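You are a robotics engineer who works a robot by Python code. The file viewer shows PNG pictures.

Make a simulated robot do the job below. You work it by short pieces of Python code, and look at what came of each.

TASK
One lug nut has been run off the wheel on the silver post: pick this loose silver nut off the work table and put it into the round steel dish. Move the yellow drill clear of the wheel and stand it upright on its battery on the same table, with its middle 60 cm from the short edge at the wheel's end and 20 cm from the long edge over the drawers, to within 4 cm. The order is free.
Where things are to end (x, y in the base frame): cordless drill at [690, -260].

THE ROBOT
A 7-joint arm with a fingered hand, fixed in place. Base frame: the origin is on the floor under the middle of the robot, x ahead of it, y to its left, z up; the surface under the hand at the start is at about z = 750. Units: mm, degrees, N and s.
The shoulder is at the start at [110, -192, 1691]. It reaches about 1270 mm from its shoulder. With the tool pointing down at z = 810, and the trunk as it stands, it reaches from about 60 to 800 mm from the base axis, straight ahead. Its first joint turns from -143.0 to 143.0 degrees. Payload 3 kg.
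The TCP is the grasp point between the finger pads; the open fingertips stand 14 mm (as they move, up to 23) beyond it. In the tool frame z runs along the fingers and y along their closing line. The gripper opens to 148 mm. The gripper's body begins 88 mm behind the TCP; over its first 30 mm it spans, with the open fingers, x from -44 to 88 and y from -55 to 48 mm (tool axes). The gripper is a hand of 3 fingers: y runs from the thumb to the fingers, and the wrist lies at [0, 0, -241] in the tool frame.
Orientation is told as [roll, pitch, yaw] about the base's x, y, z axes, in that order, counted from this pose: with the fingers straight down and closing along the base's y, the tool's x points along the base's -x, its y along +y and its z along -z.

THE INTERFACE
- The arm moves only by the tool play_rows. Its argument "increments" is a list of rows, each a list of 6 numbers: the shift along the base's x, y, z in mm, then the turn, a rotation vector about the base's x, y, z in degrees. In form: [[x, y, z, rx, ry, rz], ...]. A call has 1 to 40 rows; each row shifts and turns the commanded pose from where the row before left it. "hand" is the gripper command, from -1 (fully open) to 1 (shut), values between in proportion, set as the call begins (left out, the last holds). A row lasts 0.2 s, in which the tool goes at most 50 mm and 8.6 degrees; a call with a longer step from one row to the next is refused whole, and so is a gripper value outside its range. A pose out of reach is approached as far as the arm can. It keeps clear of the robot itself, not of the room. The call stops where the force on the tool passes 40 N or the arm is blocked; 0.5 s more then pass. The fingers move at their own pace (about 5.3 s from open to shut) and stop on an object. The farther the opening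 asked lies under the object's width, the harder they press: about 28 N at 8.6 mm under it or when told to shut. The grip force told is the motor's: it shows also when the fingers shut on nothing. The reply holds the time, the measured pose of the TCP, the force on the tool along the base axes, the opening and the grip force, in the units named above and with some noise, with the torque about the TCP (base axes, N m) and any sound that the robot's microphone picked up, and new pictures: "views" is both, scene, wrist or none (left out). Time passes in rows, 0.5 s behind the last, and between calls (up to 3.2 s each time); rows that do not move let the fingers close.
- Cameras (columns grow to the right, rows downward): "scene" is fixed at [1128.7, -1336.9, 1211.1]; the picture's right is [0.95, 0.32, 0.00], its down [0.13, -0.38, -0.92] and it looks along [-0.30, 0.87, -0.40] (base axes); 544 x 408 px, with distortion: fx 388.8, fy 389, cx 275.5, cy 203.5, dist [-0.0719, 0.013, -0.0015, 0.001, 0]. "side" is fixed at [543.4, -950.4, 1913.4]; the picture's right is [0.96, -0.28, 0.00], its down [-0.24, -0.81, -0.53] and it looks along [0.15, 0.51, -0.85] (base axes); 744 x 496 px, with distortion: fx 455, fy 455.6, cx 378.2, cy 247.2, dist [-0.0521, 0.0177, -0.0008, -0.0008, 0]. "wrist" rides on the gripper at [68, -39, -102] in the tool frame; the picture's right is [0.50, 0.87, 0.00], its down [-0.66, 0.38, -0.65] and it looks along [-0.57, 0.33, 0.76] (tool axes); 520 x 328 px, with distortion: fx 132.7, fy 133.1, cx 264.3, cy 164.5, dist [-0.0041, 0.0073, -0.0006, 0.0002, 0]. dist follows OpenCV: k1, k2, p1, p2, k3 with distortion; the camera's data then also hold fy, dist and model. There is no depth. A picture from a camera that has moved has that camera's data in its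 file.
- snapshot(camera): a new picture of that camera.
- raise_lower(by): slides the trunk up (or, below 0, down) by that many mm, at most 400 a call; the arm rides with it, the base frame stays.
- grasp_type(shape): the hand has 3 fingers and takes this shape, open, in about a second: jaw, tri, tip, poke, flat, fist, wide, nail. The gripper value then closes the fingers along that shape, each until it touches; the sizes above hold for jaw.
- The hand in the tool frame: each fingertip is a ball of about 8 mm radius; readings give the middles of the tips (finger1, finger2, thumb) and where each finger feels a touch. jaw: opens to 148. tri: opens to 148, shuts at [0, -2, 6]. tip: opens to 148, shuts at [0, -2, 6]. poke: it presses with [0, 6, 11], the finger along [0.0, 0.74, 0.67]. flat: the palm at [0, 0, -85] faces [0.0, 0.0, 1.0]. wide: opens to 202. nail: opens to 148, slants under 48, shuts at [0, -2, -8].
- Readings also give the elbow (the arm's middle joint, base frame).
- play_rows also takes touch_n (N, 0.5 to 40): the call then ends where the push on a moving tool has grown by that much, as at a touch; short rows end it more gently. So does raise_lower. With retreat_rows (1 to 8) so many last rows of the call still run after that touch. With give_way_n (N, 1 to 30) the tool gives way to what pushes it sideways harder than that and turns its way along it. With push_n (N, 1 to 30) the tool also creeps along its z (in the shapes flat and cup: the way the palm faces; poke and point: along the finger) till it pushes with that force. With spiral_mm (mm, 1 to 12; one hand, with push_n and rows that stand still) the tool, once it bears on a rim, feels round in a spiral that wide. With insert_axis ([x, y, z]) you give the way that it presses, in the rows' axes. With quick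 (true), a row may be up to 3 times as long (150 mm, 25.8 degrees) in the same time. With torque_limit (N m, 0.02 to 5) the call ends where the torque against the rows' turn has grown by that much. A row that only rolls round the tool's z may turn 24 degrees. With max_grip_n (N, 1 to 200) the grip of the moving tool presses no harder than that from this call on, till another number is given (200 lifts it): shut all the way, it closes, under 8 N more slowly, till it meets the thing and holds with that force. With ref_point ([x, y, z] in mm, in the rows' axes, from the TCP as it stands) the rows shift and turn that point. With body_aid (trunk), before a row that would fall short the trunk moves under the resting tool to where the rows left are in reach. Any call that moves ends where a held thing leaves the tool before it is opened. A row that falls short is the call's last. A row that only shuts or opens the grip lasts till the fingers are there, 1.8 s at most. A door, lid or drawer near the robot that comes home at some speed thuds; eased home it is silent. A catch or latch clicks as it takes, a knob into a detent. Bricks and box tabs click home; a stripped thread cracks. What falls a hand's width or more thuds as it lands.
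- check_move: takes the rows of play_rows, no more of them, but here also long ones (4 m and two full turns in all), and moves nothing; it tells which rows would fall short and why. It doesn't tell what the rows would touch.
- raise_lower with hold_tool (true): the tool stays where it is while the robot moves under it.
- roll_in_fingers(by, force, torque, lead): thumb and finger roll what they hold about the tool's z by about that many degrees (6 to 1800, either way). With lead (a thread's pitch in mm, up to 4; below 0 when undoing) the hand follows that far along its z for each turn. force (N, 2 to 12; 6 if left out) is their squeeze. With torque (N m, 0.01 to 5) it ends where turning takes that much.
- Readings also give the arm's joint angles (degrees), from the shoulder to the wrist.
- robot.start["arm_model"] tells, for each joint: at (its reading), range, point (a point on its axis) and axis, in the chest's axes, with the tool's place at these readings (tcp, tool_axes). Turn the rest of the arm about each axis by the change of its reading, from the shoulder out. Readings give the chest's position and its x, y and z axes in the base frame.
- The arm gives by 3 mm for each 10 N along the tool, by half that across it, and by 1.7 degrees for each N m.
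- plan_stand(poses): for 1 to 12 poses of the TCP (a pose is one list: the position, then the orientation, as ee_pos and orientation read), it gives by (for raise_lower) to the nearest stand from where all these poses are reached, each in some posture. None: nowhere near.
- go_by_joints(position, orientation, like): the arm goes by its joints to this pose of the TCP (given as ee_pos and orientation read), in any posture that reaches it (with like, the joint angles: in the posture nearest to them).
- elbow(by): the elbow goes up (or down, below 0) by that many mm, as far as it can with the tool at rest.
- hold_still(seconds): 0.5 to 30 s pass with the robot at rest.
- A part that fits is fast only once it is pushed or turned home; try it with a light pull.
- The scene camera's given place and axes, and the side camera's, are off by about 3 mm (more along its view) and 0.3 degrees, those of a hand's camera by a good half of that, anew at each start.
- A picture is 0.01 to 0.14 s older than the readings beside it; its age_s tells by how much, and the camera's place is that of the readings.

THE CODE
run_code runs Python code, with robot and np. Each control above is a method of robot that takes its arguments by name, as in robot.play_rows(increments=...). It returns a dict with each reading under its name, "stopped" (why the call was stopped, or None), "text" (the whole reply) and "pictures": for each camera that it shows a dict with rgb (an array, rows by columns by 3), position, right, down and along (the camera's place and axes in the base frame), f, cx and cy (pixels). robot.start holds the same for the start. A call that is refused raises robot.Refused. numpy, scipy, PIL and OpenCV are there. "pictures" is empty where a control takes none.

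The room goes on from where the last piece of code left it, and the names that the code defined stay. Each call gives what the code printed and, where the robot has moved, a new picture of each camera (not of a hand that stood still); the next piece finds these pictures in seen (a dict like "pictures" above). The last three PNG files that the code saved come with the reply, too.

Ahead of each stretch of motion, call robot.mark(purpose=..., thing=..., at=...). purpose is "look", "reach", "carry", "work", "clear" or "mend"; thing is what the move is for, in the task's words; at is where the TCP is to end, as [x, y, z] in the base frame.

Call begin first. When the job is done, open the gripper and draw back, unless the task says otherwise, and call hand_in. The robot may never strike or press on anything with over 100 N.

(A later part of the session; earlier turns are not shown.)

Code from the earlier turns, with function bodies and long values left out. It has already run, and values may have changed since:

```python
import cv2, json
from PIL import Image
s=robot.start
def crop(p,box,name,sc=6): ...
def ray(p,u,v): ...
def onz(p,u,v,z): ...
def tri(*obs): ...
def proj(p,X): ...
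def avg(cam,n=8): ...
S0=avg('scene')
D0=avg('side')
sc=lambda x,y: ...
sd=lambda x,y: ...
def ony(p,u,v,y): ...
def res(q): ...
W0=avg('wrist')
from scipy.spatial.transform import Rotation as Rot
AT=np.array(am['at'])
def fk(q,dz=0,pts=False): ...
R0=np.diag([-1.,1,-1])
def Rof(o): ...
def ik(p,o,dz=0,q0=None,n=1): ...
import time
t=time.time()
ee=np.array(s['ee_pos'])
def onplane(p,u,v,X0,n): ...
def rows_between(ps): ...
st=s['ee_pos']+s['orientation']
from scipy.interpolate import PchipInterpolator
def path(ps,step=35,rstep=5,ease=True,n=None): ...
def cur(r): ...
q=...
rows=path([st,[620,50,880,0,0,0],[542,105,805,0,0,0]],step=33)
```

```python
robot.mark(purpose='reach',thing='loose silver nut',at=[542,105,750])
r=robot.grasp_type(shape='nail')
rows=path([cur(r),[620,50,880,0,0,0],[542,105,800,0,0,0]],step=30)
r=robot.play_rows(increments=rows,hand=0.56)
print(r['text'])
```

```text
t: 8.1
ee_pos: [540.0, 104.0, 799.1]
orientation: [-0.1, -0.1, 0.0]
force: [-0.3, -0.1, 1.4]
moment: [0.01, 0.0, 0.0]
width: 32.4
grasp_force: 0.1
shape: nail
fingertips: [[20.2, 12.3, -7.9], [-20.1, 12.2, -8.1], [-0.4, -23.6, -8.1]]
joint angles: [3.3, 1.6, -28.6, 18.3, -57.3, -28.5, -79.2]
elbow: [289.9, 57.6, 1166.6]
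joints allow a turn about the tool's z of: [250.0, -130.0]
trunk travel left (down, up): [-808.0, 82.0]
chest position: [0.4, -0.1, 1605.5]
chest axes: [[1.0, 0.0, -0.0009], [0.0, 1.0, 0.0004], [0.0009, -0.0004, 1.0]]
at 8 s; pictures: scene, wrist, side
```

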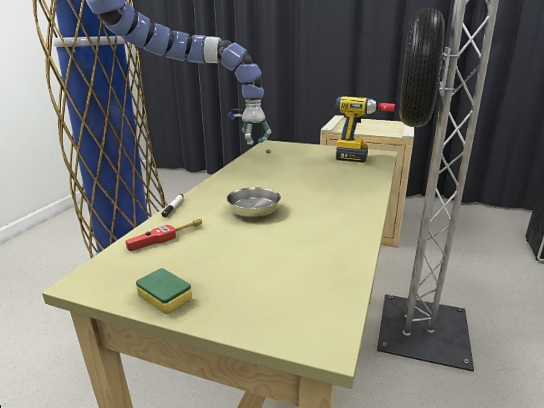

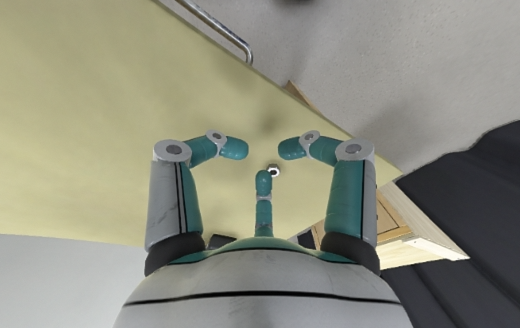

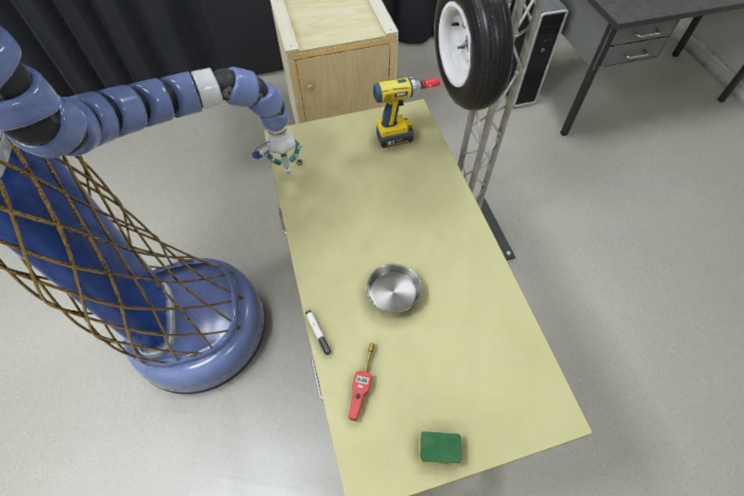

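```python
S1=avg('scene');D1=avg('side');W1=avg('wrist')
crop(S1,(235,115,290,165),'a.png',16)
crop(D1,(265,135,320,185),'b.png',16)
crop(W1,(245,150,300,195),'c.png',16)
print({a:b for a,b in W1.items() if a!='rgb'})
for a,b in ((S0,S1),(D0,D1)):
    pass
print(np.abs(seen['wrist']['rgb'][160:182,264:285].astype(float)-W1['rgb'][160:182,264:285]).mean())
```

```text
{'position': array([473.3,  65.5, 903.2]), 'right': array([-0.5008,  0.8655, -0.0013]), 'down': array([0.6559, 0.3804, 0.652 ]), 'along': array([ 0.5649,  0.3257, -0.7582]), 'f': 132.7, 'cx': 264.3, 'cy': 164.5, 'fy': 133.1, 'dist': array([-0.0041,  0.0073, -0.0006,  0.0002,  0.    ]), 'model': 'radial', 'age_s': 0.051}
2.590007215007215
at 8 s; pictures: a.png, b.png, c.png
```

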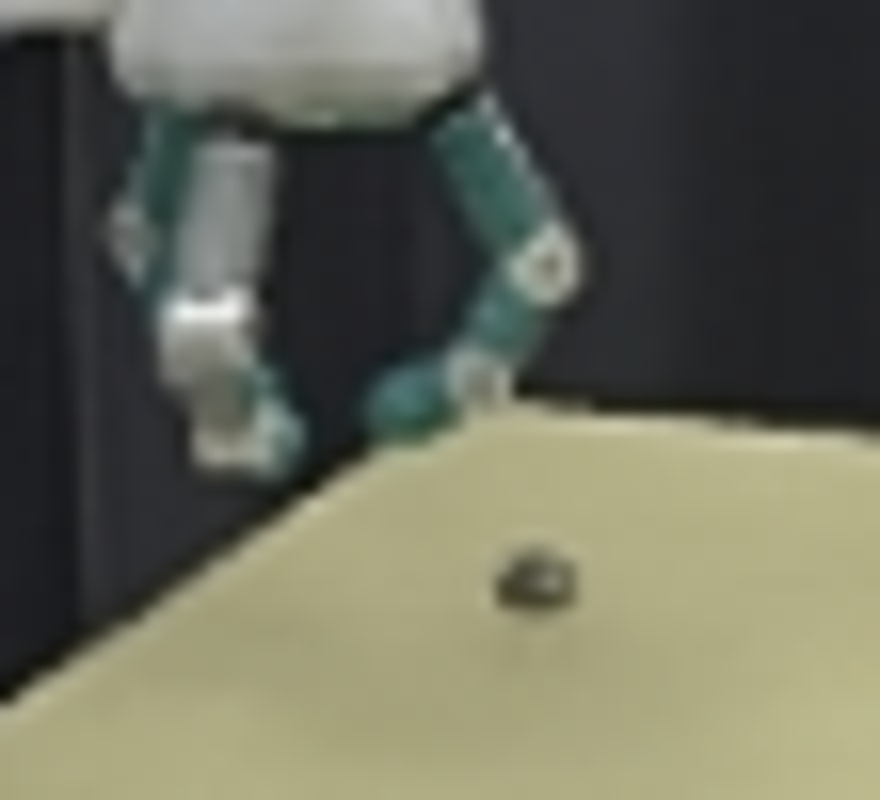

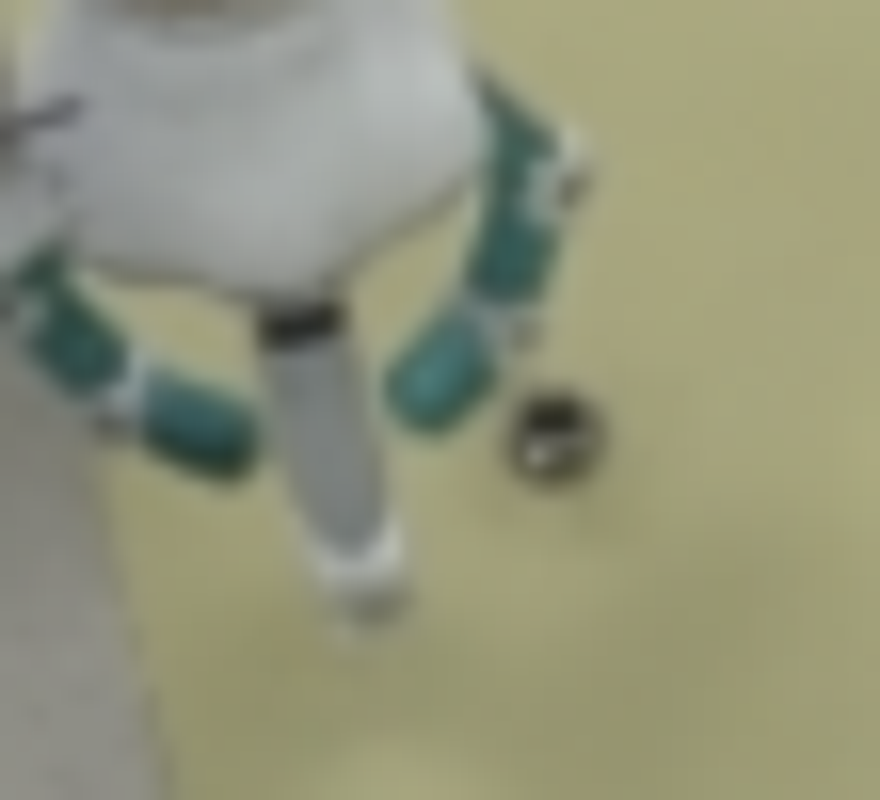

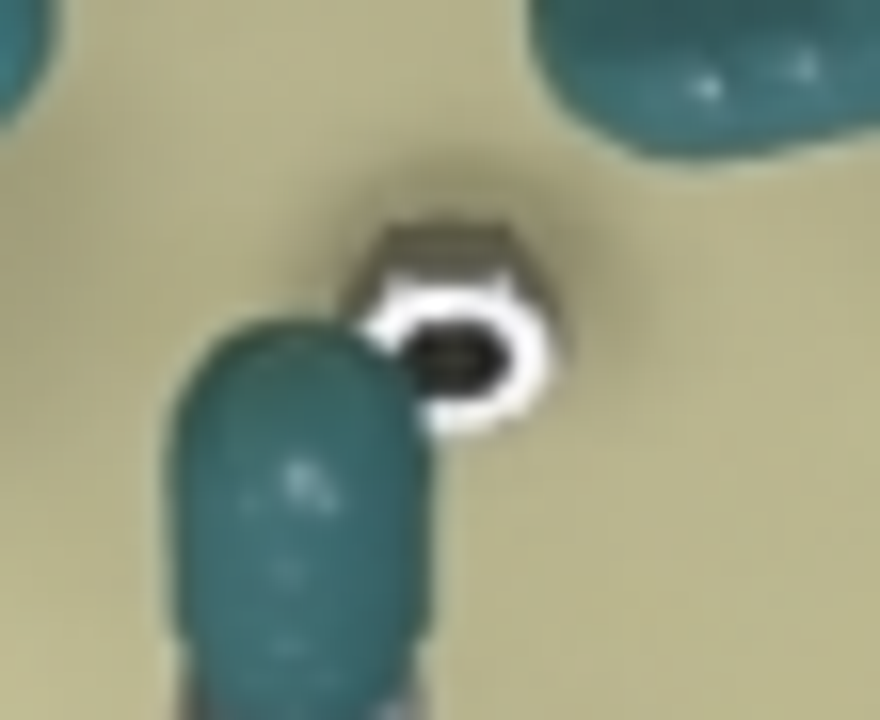

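```python
oS=(S1,235+535/16-.5,115+580/16-.5);oD=(D1,265+553/16-.5,135+440/16-.5);oW=(W1,245+452/16-.5,150+330/16-.5)
print(tri(oS,oD),tri(oS,oD,oW))
w=lambda x,y:(W1,245+x/16-.5,150+y/16-.5)
for z in (758,760,762): print(z,'top centre',onz(*w(455,358),z))
a,b=onz(*w(388,222),750),onz(*w(515,222),750);print('bottom edge',a,b,np.linalg.norm(a-b),np.degrees(np.arctan2(*(b-a)[1::-1])))
for z in (758,760,762): print('top edge',onz(*w(392,280),z),onz(*w(508,280),z))
def rect(p,c,z,half=25,sc=16,name='a.png'):
    g=np.arange(-half,half,1/sc)
    X,Y=np.meshgrid(c[0]+g,c[1]-g)
    uv=proj(p,np.c_[X.ravel(),Y.ravel(),np.full(X.size,z)]).astype(np.float32).reshape(*X.shape,2)
    im=cv2.remap(np.asarray(p['rgb']).astype(np.float32),uv[...,0],uv[...,1],cv2.INTER_CUBIC).clip(0,255).astype(np.uint8)
    m=im.shape[0]//2;cv2.drawMarker(im,(m,m),(255,0,0),cv2.MARKER_CROSS,30,1)
    Image.fromarray(im).save(name)
c=onz(*w(455,358),760);rect(W1,c,760)
# check the wrist camera against the known fingertips
def tips(r): return np.array(r['ee_pos'])+np.array(r['fingertips'])@Rof(r['orientation']).T
im=cv2.resize(W1['rgb'][120:210,200:330].astype(np.uint8),None,fx=8,fy=8,interpolation=cv2.INTER_CUBIC)
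for X in tips(r):
    u,v=proj(W1,X)[0];rad=8*133/((X-W1['position'])@W1['along'])
    cv2.circle(im,(int((u-200+.5)*8),int((v-120+.5)*8)),int(rad*8),(255,0,0),1)
Image.fromarray(im).save('b.png')
crop(D1,(360,65,450,155),'c.png',11)
```

```text
(array([583. , 153.1, 754.7]), [1.3, 1.3]) (array([584.5, 146.5, 757.9]), [2.1, 3.2, 2.0])
758 top centre [587.63590141 146.55344722 758.        ]
760 top centre [586.06102674 145.43700856 760.        ]
762 top centre [584.48615206 144.32056989 762.        ]
bottom edge [582.13175461 136.00839813 750.        ] [576.11374923 146.38495803 750.        ] 11.995390118215148 120.11208305772284
top edge [582.19685531 136.25107952 758.        ] [576.86242602 145.44777325 758.        ]
top edge [580.69689863 135.27654675 760.        ] [575.43594632 144.34656425 760.        ]
top edge [579.19694194 134.30201397 762.        ] [574.00946662 143.24535526 762.        ]
at 8 s; pictures: a.png, b.png, c.png
```

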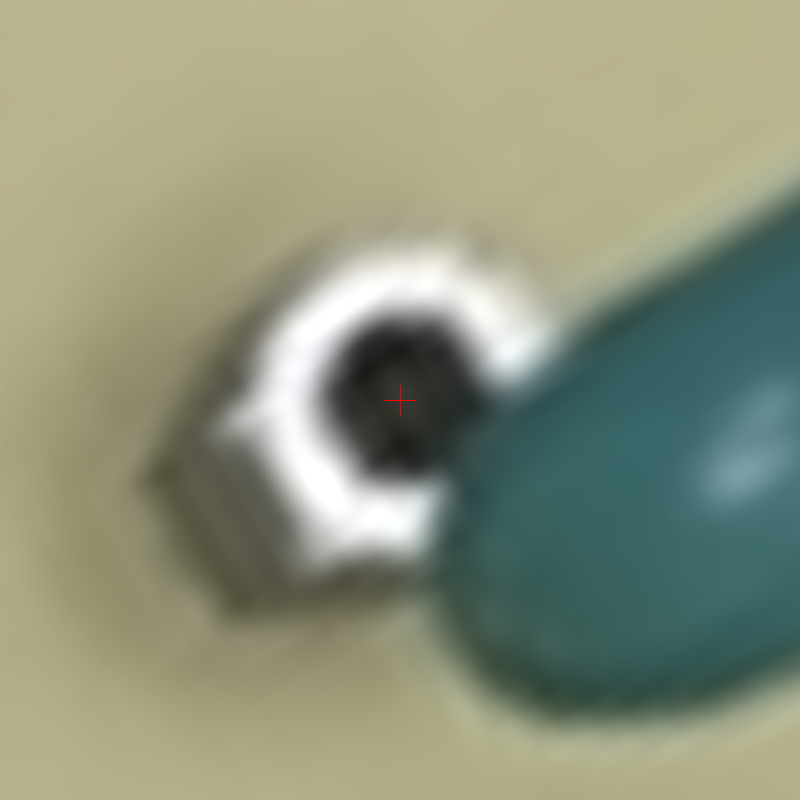

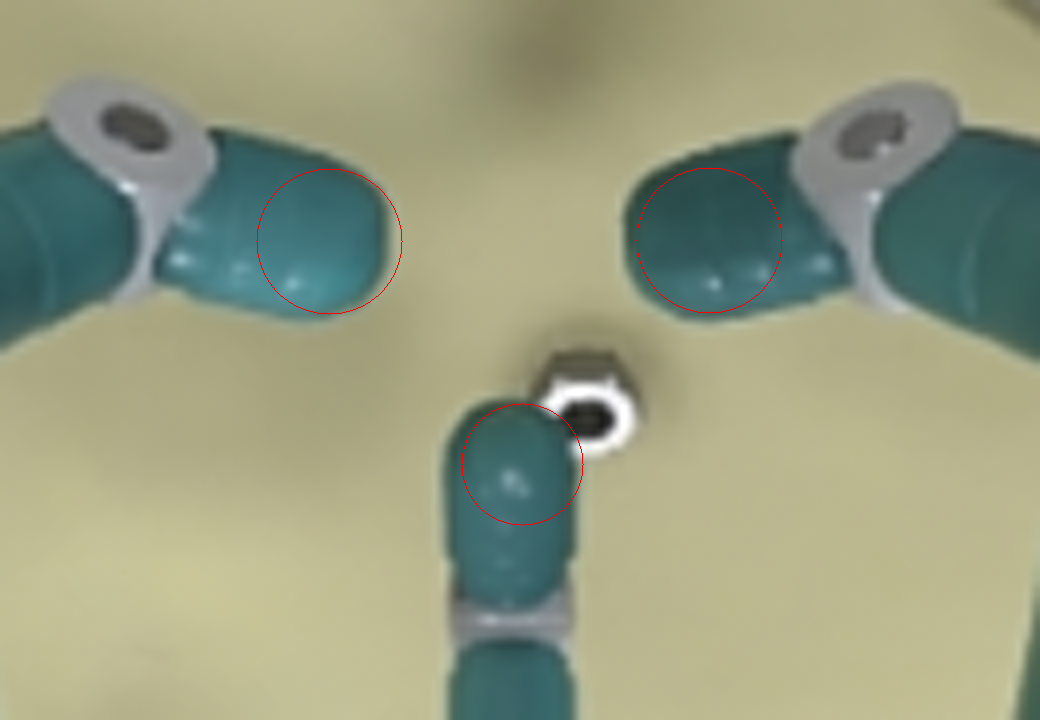

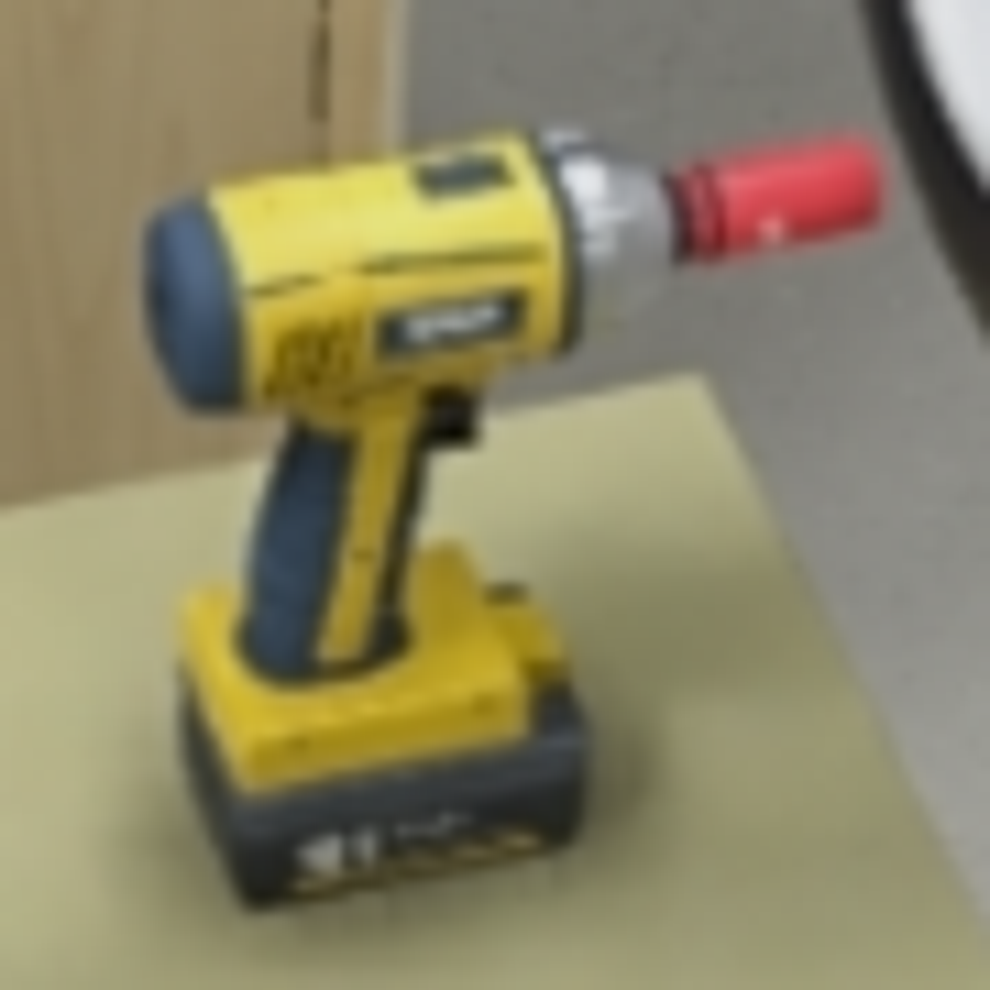

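```python
robot.mark(purpose='reach',thing='loose silver nut',at=[585,147,750])
rows=path([cur(r),[577,139.5,782,0,0,0],[585,147,767,0,0,0]],step=18)
r=robot.play_rows(increments=rows)
print(r['text'])
W2=avg('wrist')
def overlay(Wp,r,name,box=(200,90,330,200)):
    x0,y0,x1,y1=box
    im=cv2.resize(Wp['rgb'][y0:y1,x0:x1].astype(np.uint8),None,fx=8,fy=8,interpolation=cv2.INTER_CUBIC)
    for X in tips(r):
        u,v=proj(Wp,X)[0];rad=8*133/((X-Wp['position'])@Wp['along'])
        cv2.circle(im,(int((u-x0+.5)*8),int((v-y0+.5)*8)),int(rad*8),(255,0,0),1)
    Image.fromarray(im).save(name)
overlay(W2,r,'b.png');rect(W2,r['ee_pos'],760,half=30,sc=14)
```

```text
t: 10.1
ee_pos: [586.4, 148.2, 768.4]
orientation: [-0.1, 0.0, 0.0]
force: [0.0, 0.7, 0.7]
moment: [-0.03, 0.02, 0.04]
width: 32.4
grasp_force: 0.0
shape: nail
fingertips: [[20.2, 12.3, -7.9], [-20.1, 12.2, -8.1], [-0.4, -23.6, -8.1]]
joint angles: [9.4, 6.3, -26.1, 10.8, -49.9, -26.1, -63.3]
elbow: [368.2, 41.3, 1161.4]
joints allow a turn about the tool's z of: [230.0, -140.0]
trunk travel left (down, up): [-808.0, 82.0]
chest position: [1.1, -1.0, 1606.3]
chest axes: [[1.0, 0.0, -0.0013], [0.0, 1.0, 0.0005], [0.0013, -0.0005, 1.0]]
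at 10 s; pictures: scene, wrist, side, b.png, a.png
```

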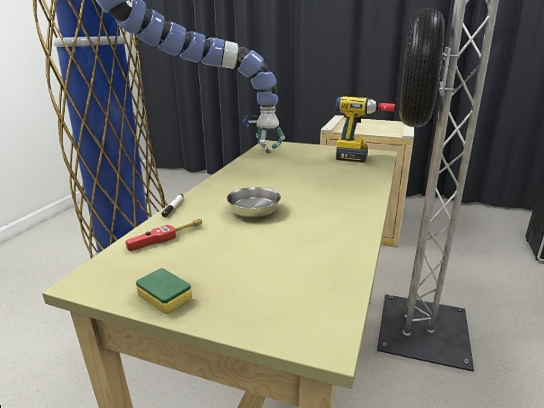

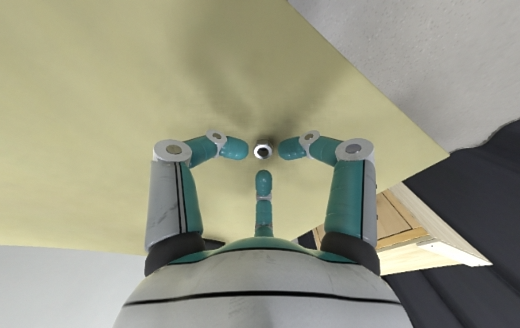

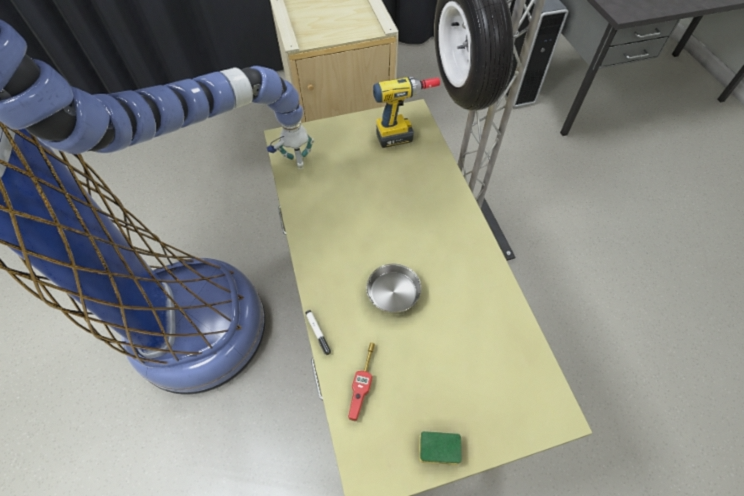

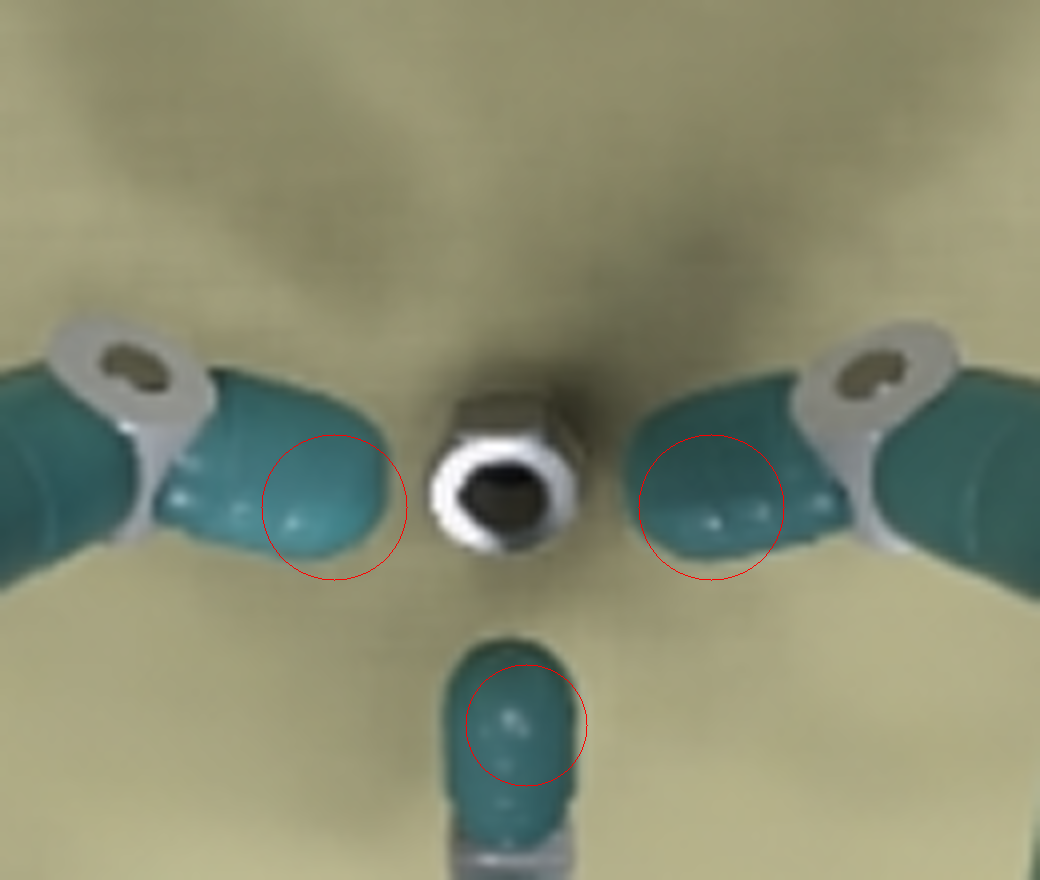

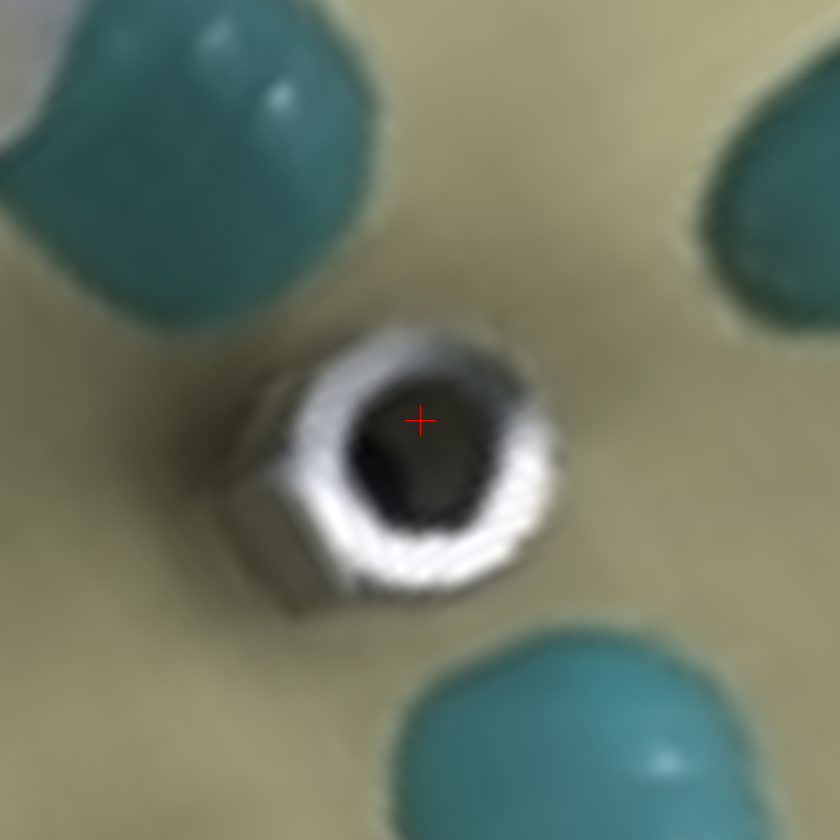

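```python
Z=[0,0,0,0,0,0]
def brief(r): print({k:r[k] for k in r if k not in('text','pictures','chest axes','chest position','elbow')})
r=robot.play_rows(increments=[[0,0,-5,0,0,0],[0,0,-5,0,0,0],[0,0,-4,0,0,0]]);brief(r)
r=robot.play_rows(increments=[Z]*4,push_n=3);brief(r)
```

```text
{'stopped': None, 't': 11.1, 'ee_pos': [585.5, 148.6, 754.1], 'orientation': [-0.1, -0.1, 0.1], 'force': [-0.1, -0.3, 0.5], 'moment': [0.02, 0.01, -0.02], 'width': 32.4, 'grasp_force': 0.0, 'shape': 'nail', 'fingertips': [[20.2, 12.3, -7.9], [-20.1, 12.2, -8.1], [-0.4, -23.6, -8.1]], 'joint angles': [9.9, 7.0, -25.3, 9.4, -48.3, -25.2, -60.7], "joints allow a turn about the tool's z of": [230.0, -140.0], 'trunk travel left (down, up)': [-808.0, 82.0]}
{'stopped': None, 't': 12.2, 'ee_pos': [585.5, 148.7, 750.8], 'orientation': [0.0, -0.1, 0.0], 'force': [0.1, -0.6, 0.1], 'mean force': [-0.01, 0.02, -0.05], 'moment': [0.0, -0.01, 0.01], 'width': 32.4, 'grasp_force': 0.1, 'shape': 'nail', 'fingertips': [[20.2, 12.3, -7.9], [-20.1, 12.2, -8.1], [-0.4, -23.6, -8.1]], 'joint angles': [10.0, 7.2, -25.1, 9.1, -47.8, -24.9, -60.2], "joints allow a turn about the tool's z of": [230.0, -140.0], 'trunk travel left (down, up)': [-808.0, 82.0]}
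at 12 s; pictures: scene, wrist, side
```

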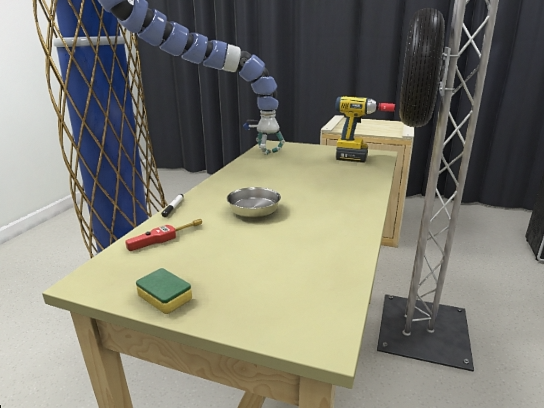

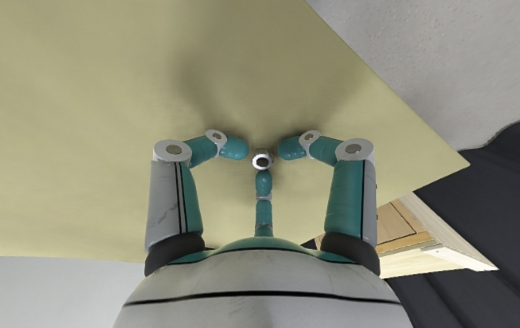

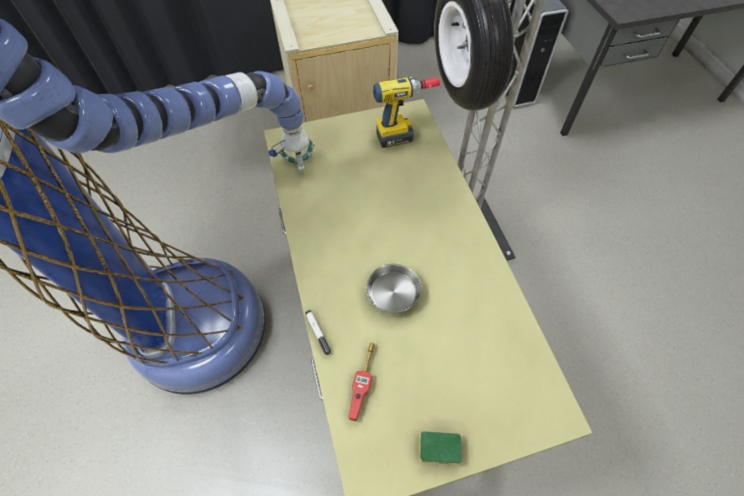

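```python
r=robot.play_rows(increments=[Z]*5,push_n=3);brief(r)
if r['force'][2]>1.5 or r['mean force'][2]>1.0:
    r=robot.play_rows(increments=[Z]*6,hand=1,max_grip_n=5,push_n=3);brief(r)
```

```text
{'stopped': None, 't': 13.4, 'ee_pos': [585.0, 146.6, 749.4], 'orientation': [0.0, -0.1, 0.0], 'force': [-0.1, 0.3, 4.1], 'mean force': [-0.33, 0.09, 1.74], 'moment': [0.0, -0.03, -0.01], 'width': 32.8, 'grasp_force': 0.1, 'shape': 'nail', 'fingertips': [[21.0, 12.7, -9.5], [-20.9, 12.1, -9.5], [-0.6, -24.1, -8.9]], 'touch': [[17.0, 10.8, -1.6], [-18.1, 10.9, -1.0], [-0.2, -23.6, -0.8]], 'joint angles': [10.1, 7.3, -25.0, 9.0, -47.6, -24.8, -59.9], "joints allow a turn about the tool's z of": [230.0, -140.0], 'trunk travel left (down, up)': [-808.0, 82.0]}
{'stopped': None, 't': 15.6, 'ee_pos': [585.0, 146.6, 749.2], 'orientation': [0.0, -0.1, 0.0], 'force': [0.0, 0.3, 2.4], 'mean force': [-0.1, 0.4, 2.51], 'moment': [-0.03, -0.02, 0.01], 'width': 16.8, 'grasp_force': 5.1, 'shape': 'nail', 'fingertips': [[12.8, 7.8, -8.9], [-13.6, 8.5, -8.1], [0.6, -16.0, -9.0]], 'touch': [[8.7, 4.9, -7.4], [-8.7, 5.2, -7.2], [0.1, -11.4, -7.5]], 'joint angles': [10.0, 7.3, -24.9, 9.0, -47.6, -24.8, -60.0], "joints allow a turn about the tool's z of": [230.0, -140.0], 'trunk travel left (down, up)': [-808.0, 82.0]}
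at 16 s; pictures: scene, wrist, side
```

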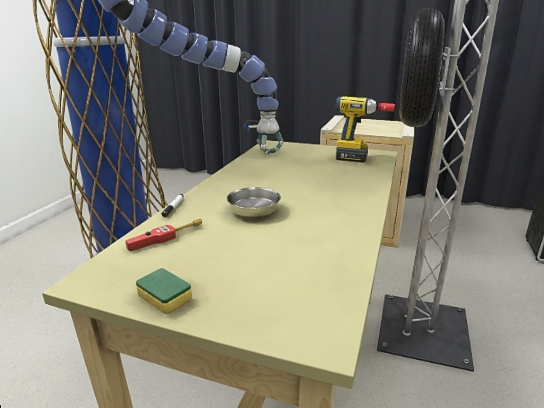

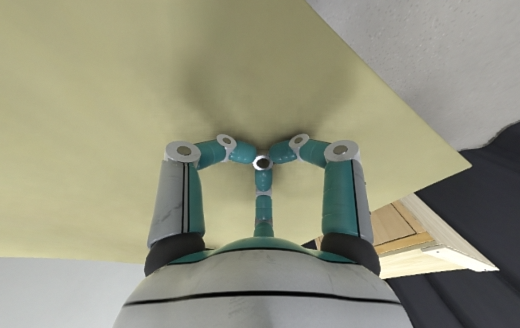

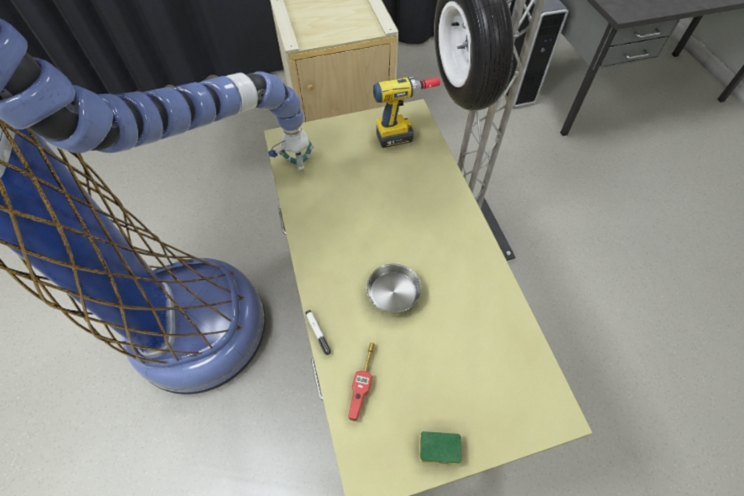

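```python
robot.mark(purpose='carry',thing='loose silver nut',at=[744,-410,762])
r=robot.play_rows(increments=[[0,0,8,0,0,0]]*4);brief(r)
W3=avg('wrist',4);crop(W3,(215,120,315,210),'a.png',9)
rows=path([cur(r),[600,95,815,0,0,0],[725,-345,835,0,0,0],[744,-410,808,0,0,0]],step=32)
print(len(rows),robot.check_move(increments=rows+[[0,0,-50,0,0,0]])['text'])
```

```text
{'stopped': None, 't': 16.9, 'ee_pos': [585.7, 146.6, 779.8], 'orientation': [0.0, -0.1, 0.1], 'force': [-0.2, -0.7, -0.3], 'moment': [0.01, 0.01, 0.0], 'width': 16.8, 'grasp_force': 4.8, 'shape': 'nail', 'fingertips': [[12.8, 7.8, -8.9], [-13.6, 8.5, -8.1], [0.6, -16.0, -9.0]], 'touch': [[8.3, 4.2, -9.3], [-7.2, 4.2, -8.8], [0.3, -10.0, -9.3]], 'joint angles': [8.6, 5.9, -26.5, 11.8, -50.6, -26.8, -65.0], "joints allow a turn about the tool's z of": [230.0, -140.0], 'trunk travel left (down, up)': [-808.0, 82.0]}
22 every row is in reach
fingertips at the last pose, as now bent (base frame): [[731.0, -401.0, 767.0], [757.0, -400.0, 767.0], [744.0, -424.0, 767.0]]
at 17 s; pictures: scene, wrist, side, a.png
```

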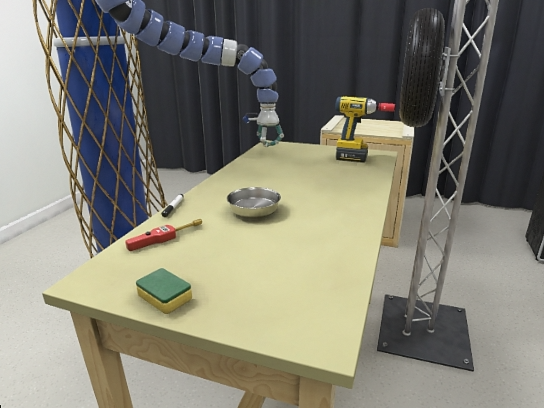

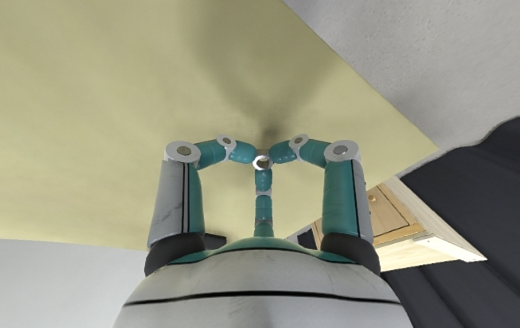

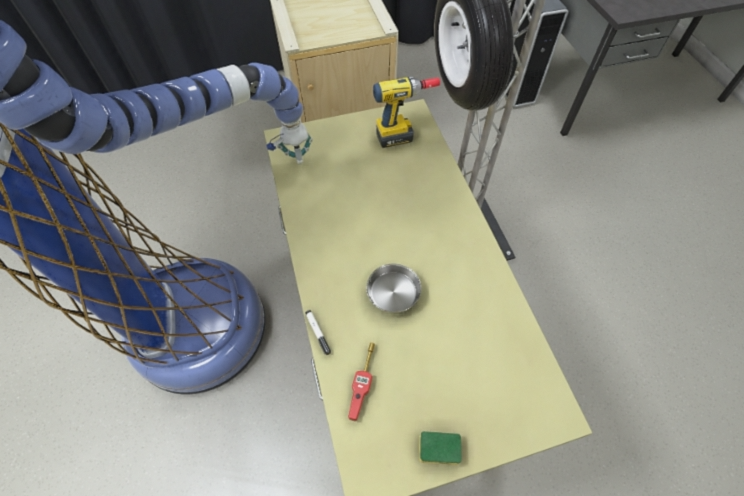

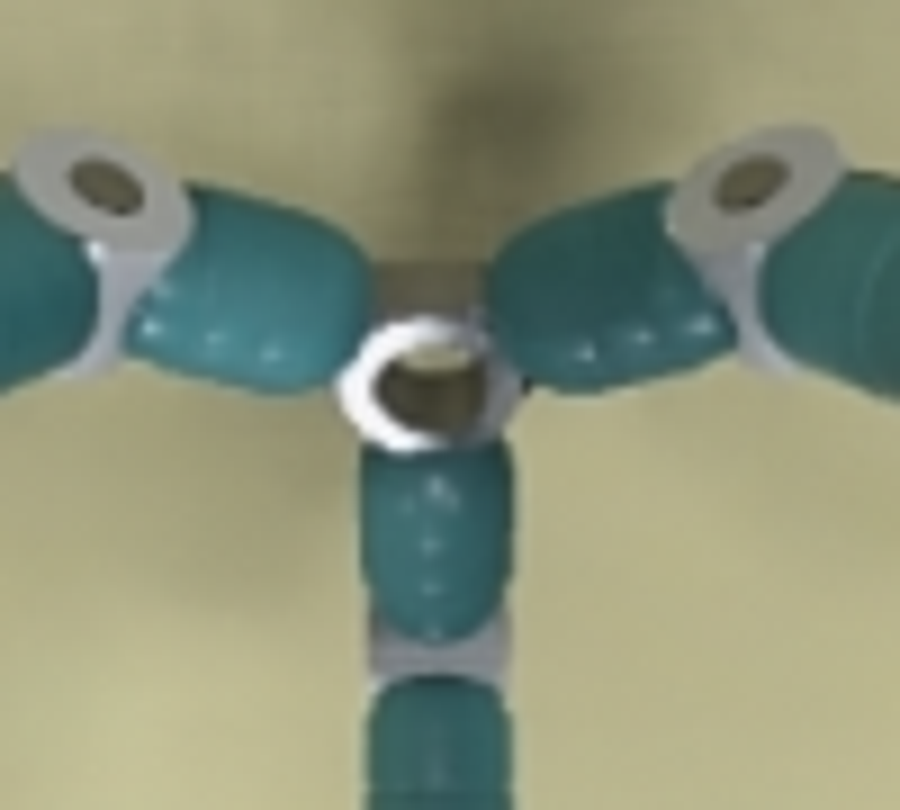

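```python
r=robot.play_rows(increments=rows);brief(r)
W4=avg('wrist',4);rect(W4,r['ee_pos'],791,half=100,sc=4)
```

```text
{'stopped': None, 't': 21.9, 'ee_pos': [742.4, -410.5, 807.2], 'orientation': [-0.1, 0.0, 0.1], 'force': [-0.1, 0.0, 0.1], 'moment': [0.0, 0.01, 0.0], 'width': 16.0, 'grasp_force': 4.7, 'shape': 'nail', 'fingertips': [[13.1, 7.4, -8.1], [-13.7, 6.3, -8.8], [-0.1, -16.4, -8.4]], 'touch': [[8.0, 3.6, -7.4], [-8.6, 4.2, -9.0], [0.5, -10.1, -7.5]], 'joint angles': [42.4, 13.2, -14.8, 9.7, -22.7, -27.7, -109.6], "joints allow a turn about the tool's z of": [280.0, -70.0], 'trunk travel left (down, up)': [-808.0, 82.0]}
at 22 s; pictures: scene, wrist, side, a.png
```

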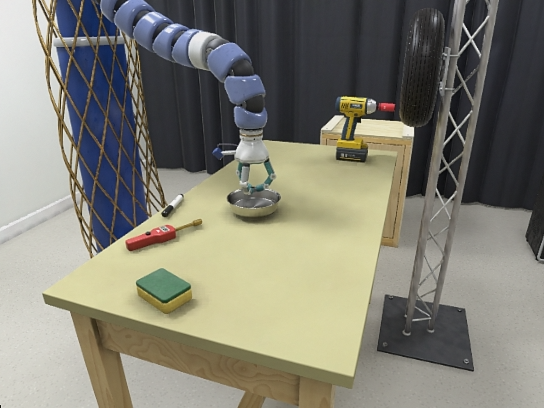

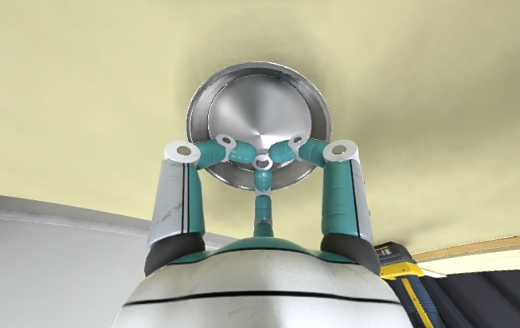

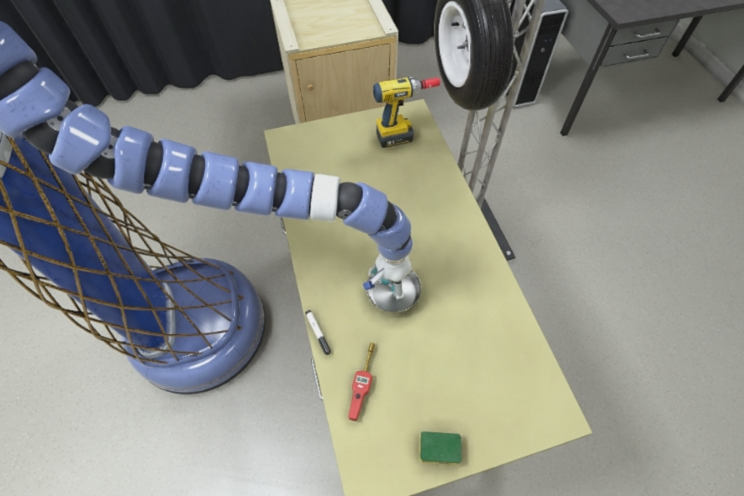

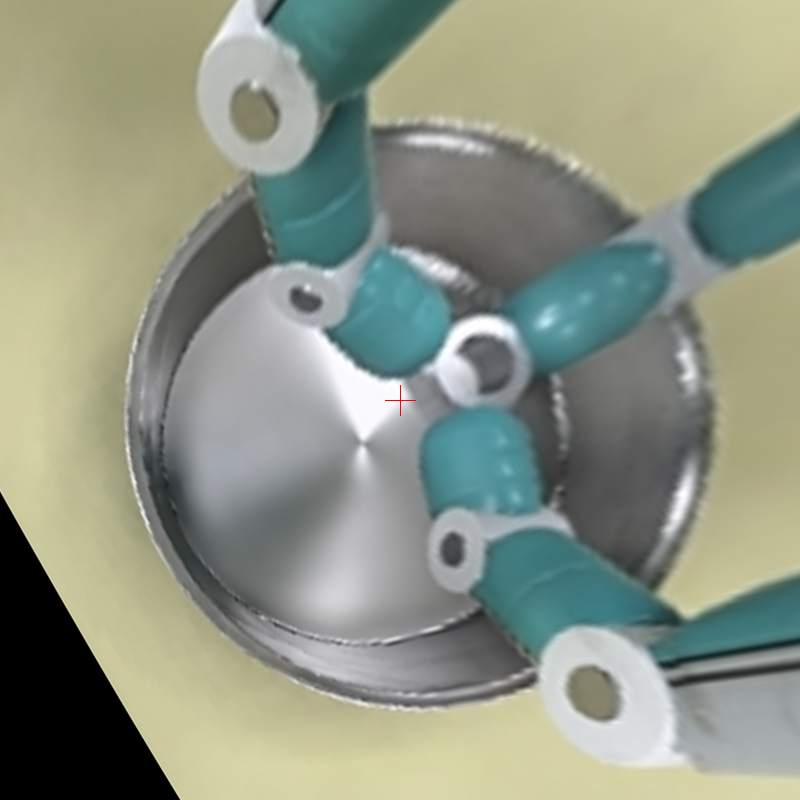

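```python
r=robot.play_rows(increments=[[1,0,-8,0,0,0],[1,0,-12,0,0,0],[0,0,-12,0,0,0],[0,0,-6,0,0,0]]);brief(r)
r=robot.play_rows(increments=[[0,0,-2,0,0,0]]*9,touch_n=2);brief(r)
```

```text
{'stopped': None, 't': 23.9, 'ee_pos': [746.0, -406.3, 769.2], 'orientation': [-0.1, -0.1, 0.1], 'force': [0.0, 0.6, -0.4], 'moment': [0.01, -0.01, 0.0], 'width': 16.5, 'grasp_force': 5.4, 'shape': 'nail', 'fingertips': [[12.0, 7.1, -8.4], [-13.7, 6.3, -8.8], [-0.1, -16.4, -8.4]], 'touch': [[7.6, 3.9, -9.8], [-9.1, 4.4, -8.4], [-0.1, -9.8, -9.1]], 'joint angles': [41.3, 16.1, -13.1, 4.1, -18.5, -22.8, -104.2], "joints allow a turn about the tool's z of": [280.0, -70.0], 'trunk travel left (down, up)': [-808.0, 82.0]}
{'stopped': "stopped in row 6: the force on the tool changed by as much as was asked; the commanded pose now lies on the row's line, as far along as the tool got", 't': 25.5, 'ee_pos': [745.9, -407.8, 763.3], 'orientation': [-0.1, 0.0, 0.1], 'force': [-0.1, 0.0, 0.8], 'moment': [-0.05, 0.0, 0.01], 'width': 17.1, 'grasp_force': 4.7, 'shape': 'nail', 'fingertips': [[12.0, 7.1, -8.4], [-13.7, 6.3, -8.8], [0.6, -16.3, -9.2]], 'touch': [[8.7, 3.7, -9.2], [-9.2, 3.4, -9.0], [-0.8, -11.6, -7.9]], 'joint angles': [40.7, 16.9, -12.6, 2.7, -17.4, -21.7, -103.3], "joints allow a turn about the tool's z of": [280.0, -70.0], 'trunk travel left (down, up)': [-808.0, 82.0], 'stopped in row 6': "the force on the tool changed by as much as was asked; the commanded pose now lies on the row's line, as far along as the tool got"}
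at 26 s; pictures: scene, wrist, side
```

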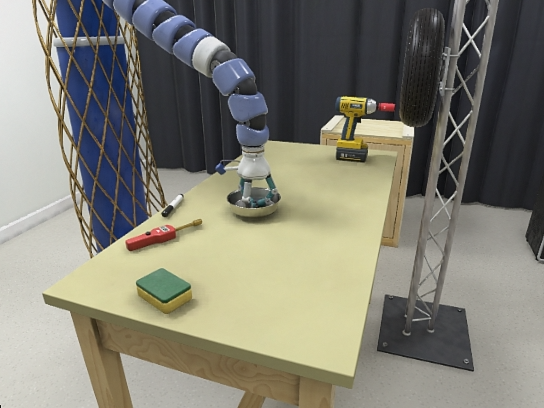

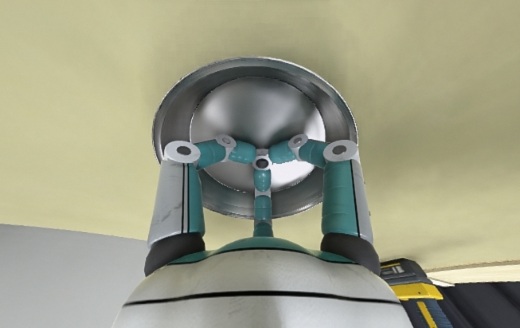

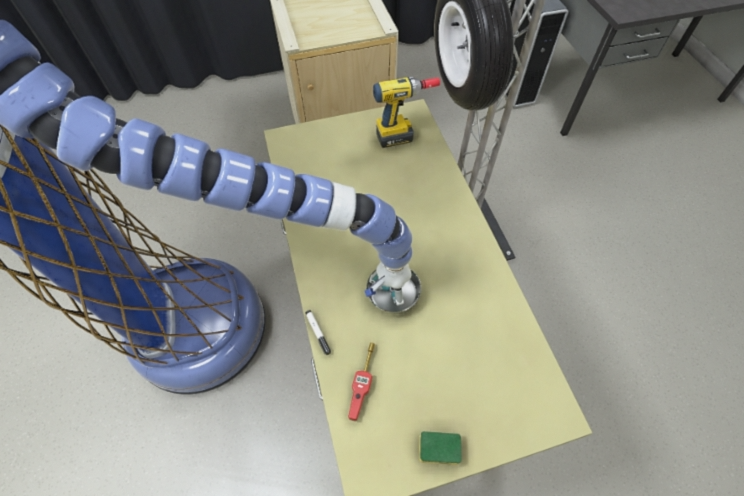

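```python
robot.mark(purpose='clear',thing='loose silver nut',at=[746,-406,825])
r=robot.play_rows(increments=[Z,Z,Z,[0,0,6,0,0,0],[0,0,14,0,0,0],[0,0,21,0,0,0],[0,2,21,0,0,0]],hand=0.52);brief(r)
sd1=lambda x,y:(D1,360+x/11-.5,65+y/11-.5)
print('socket end',tri(sc(835,272),sd1(872,180)),'socket start',tri(sc(645,262),sd1(692,215)),'mark',tri(sc(716,268),sd1(772,230)),'switch',tri(sc(370,352),sd1(440,376)))
OD=[-15,12,-180]
C=np.array([925,174,962.])
G=C-Rof(OD)@np.array([0,-13,-4.]);print(G,Rof(OD).round(2))
rows=path([cur(r),[790,-300,935,-3,2,-35],[890,50,1075,-12,10,-150],[G[0],G[1],G[2]+140]+OD],step=32,rstep=7)
print(len(rows),np.abs(np.array(rows)).max(0),np.linalg.norm(np.array(rows)[:,3:],axis=1).max())
print(robot.check_move(increments=rows+rows_between([[G[0],G[1],G[2]+140]+OD,[G[0]+5,G[1]+5,G[2]+135]+OD,[860,60,1070]+OD,[800,-60,1040]+OD,[740,-170,1010]+OD,[680,-272,985]+OD,[680,-272,950]+OD]))['text'])
```

```text
{'stopped': None, 't': 28.9, 'ee_pos': [746.1, -408.9, 826.4], 'orientation': [-0.1, -0.1, 0.1], 'force': [1.2, 0.7, -0.5], 'moment': [-0.02, 0.0, 0.0], 'width': 35.0, 'grasp_force': 0.0, 'shape': 'nail', 'fingertips': [[21.8, 13.4, -8.8], [-21.4, 13.1, -7.2], [0.2, -24.8, -8.6]], 'joint angles': [44.0, 12.8, -16.5, 10.7, -25.4, -28.8, -110.4], "joints allow a turn about the tool's z of": [280.0, -80.0], 'trunk travel left (down, up)': [-808.0, 82.0]}
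socket end (array([1074.1,  175.5,  962.6]), [0.1, 0.1]) socket start (array([1017.1,  174.3,  962.6]), [0.6, 0.6]) mark (array([1038.5,  161.9,  963.4]), [0.8, 0.8]) switch (array([936.5, 161.6, 931.9]), [1.5, 1.5])
[926.50285866 162.47824044 954.92960592] [[ 0.98  0.05  0.2 ]
 [ 0.   -0.97  0.26]
 [ 0.21 -0.25 -0.94]]
29 [ 8.97155686 26.2039225  23.5727481   0.78382315  0.70425011  6.89675439] 6.9325645735284525
every row is in reach
fingertips at the last pose, as now bent (base frame): [[700.0, -284.0, 958.0], [657.0, -284.0, 948.0], [676.0, -247.0, 963.0]]
at 29 s; pictures: scene, wrist, side
```

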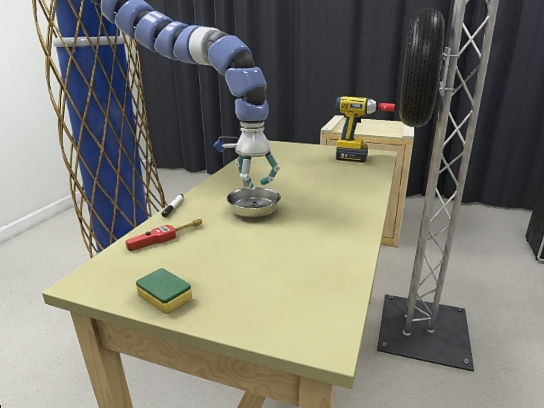

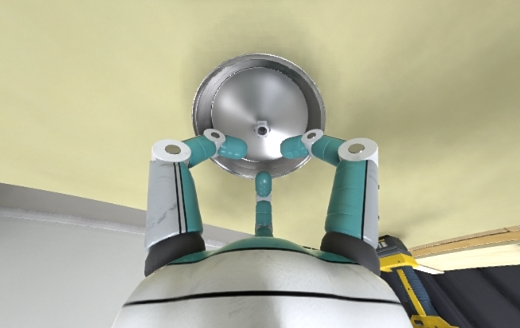

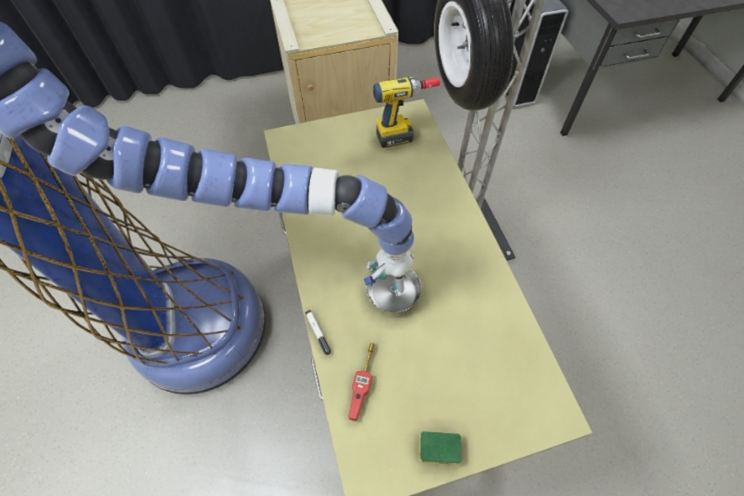

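```python
def path2(ps,n):
    # angles here: lean about base x, y applied after the yaw
    ps=np.array(ps,float)
    d=np.r_[0,np.cumsum(np.linalg.norm(np.diff(ps[:,:3],axis=0),axis=1))]
    f=PchipInterpolator(d,ps,axis=0);w=np.ones(n)
    for i,k in enumerate((.25,.5,.8)): w[i]=k;w[-1-i]=k
    Q=f(np.r_[0,np.cumsum(w)]/w.sum()*d[-1])
    Rs=[Rot.from_euler('zxy',[q[5],q[3],q[4]],degrees=True) for q in Q]
    return [[float(x) for x in np.r_[Q[i+1,:3]-Q[i,:3],(Rs[i+1]*Rs[i].inv()).as_rotvec(degrees=True)]] for i in range(n)]
rows=path2([cur(r),[785,-300,920,3.5,-3,-42],[890,50,1070,13,-10.5,-152],[G[0],G[1],G[2]+140,15,-12,-180]],27)
print(np.linalg.norm(np.array(rows)[:,3:],axis=1).max())
c=robot.check_move(increments=rows);print(c['text'])
if 'every row' in c['text']:
    robot.mark(purpose='reach',thing='yellow drill',at=[float(x) for x in G.round()])
    r=robot.play_rows(increments=rows,hand=-1,max_grip_n=200);brief(r)
    r=robot.grasp_type(shape='jaw');brief(r)
```

```text
7.940604509243858
every row is in reach
fingertips at the last pose, as now bent (base frame): [[946.0, 150.0, 1103.0], [903.0, 151.0, 1093.0], [923.0, 187.0, 1107.0]]
{'stopped': None, 't': 35.6, 'ee_pos': [926.1, 165.1, 1093.0], 'orientation': [-15.1, 12.3, 179.9], 'force': [-0.7, -0.3, -0.1], 'moment': [0.01, 0.01, -0.03], 'width': 147.2, 'grasp_force': 0.0, 'shape': 'nail', 'fingertips': [[70.9, 41.6, 6.4], [-71.3, 39.9, 6.1], [-0.4, -82.2, 6.0]], 'joint angles': [2.0, 25.0, -15.0, 3.9, 0.7, -25.0, 114.4], "joints allow a turn about the tool's z of": [60.0, -280.0], 'trunk travel left (down, up)': [-808.0, 82.0]}
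{'stopped': None, 't': 36.5, 'ee_pos': [926.2, 165.1, 1093.0], 'orientation': [-15.1, 12.3, 179.9], 'force': [0.5, -0.5, 0.3], 'moment': [0.01, -0.03, -0.04], 'width': 147.2, 'grasp_force': 0.0, 'shape': 'jaw', 'fingertips': [[70.9, 41.6, 6.4], [-71.3, 39.9, 6.1], [-0.4, -82.2, 6.0]], 'joint angles': [2.0, 25.0, -15.0, 3.9, 0.7, -25.0, 114.4], 'trunk travel left (down, up)': [-808.0, 82.0]}
at 37 s; pictures: scene, wrist, side
```

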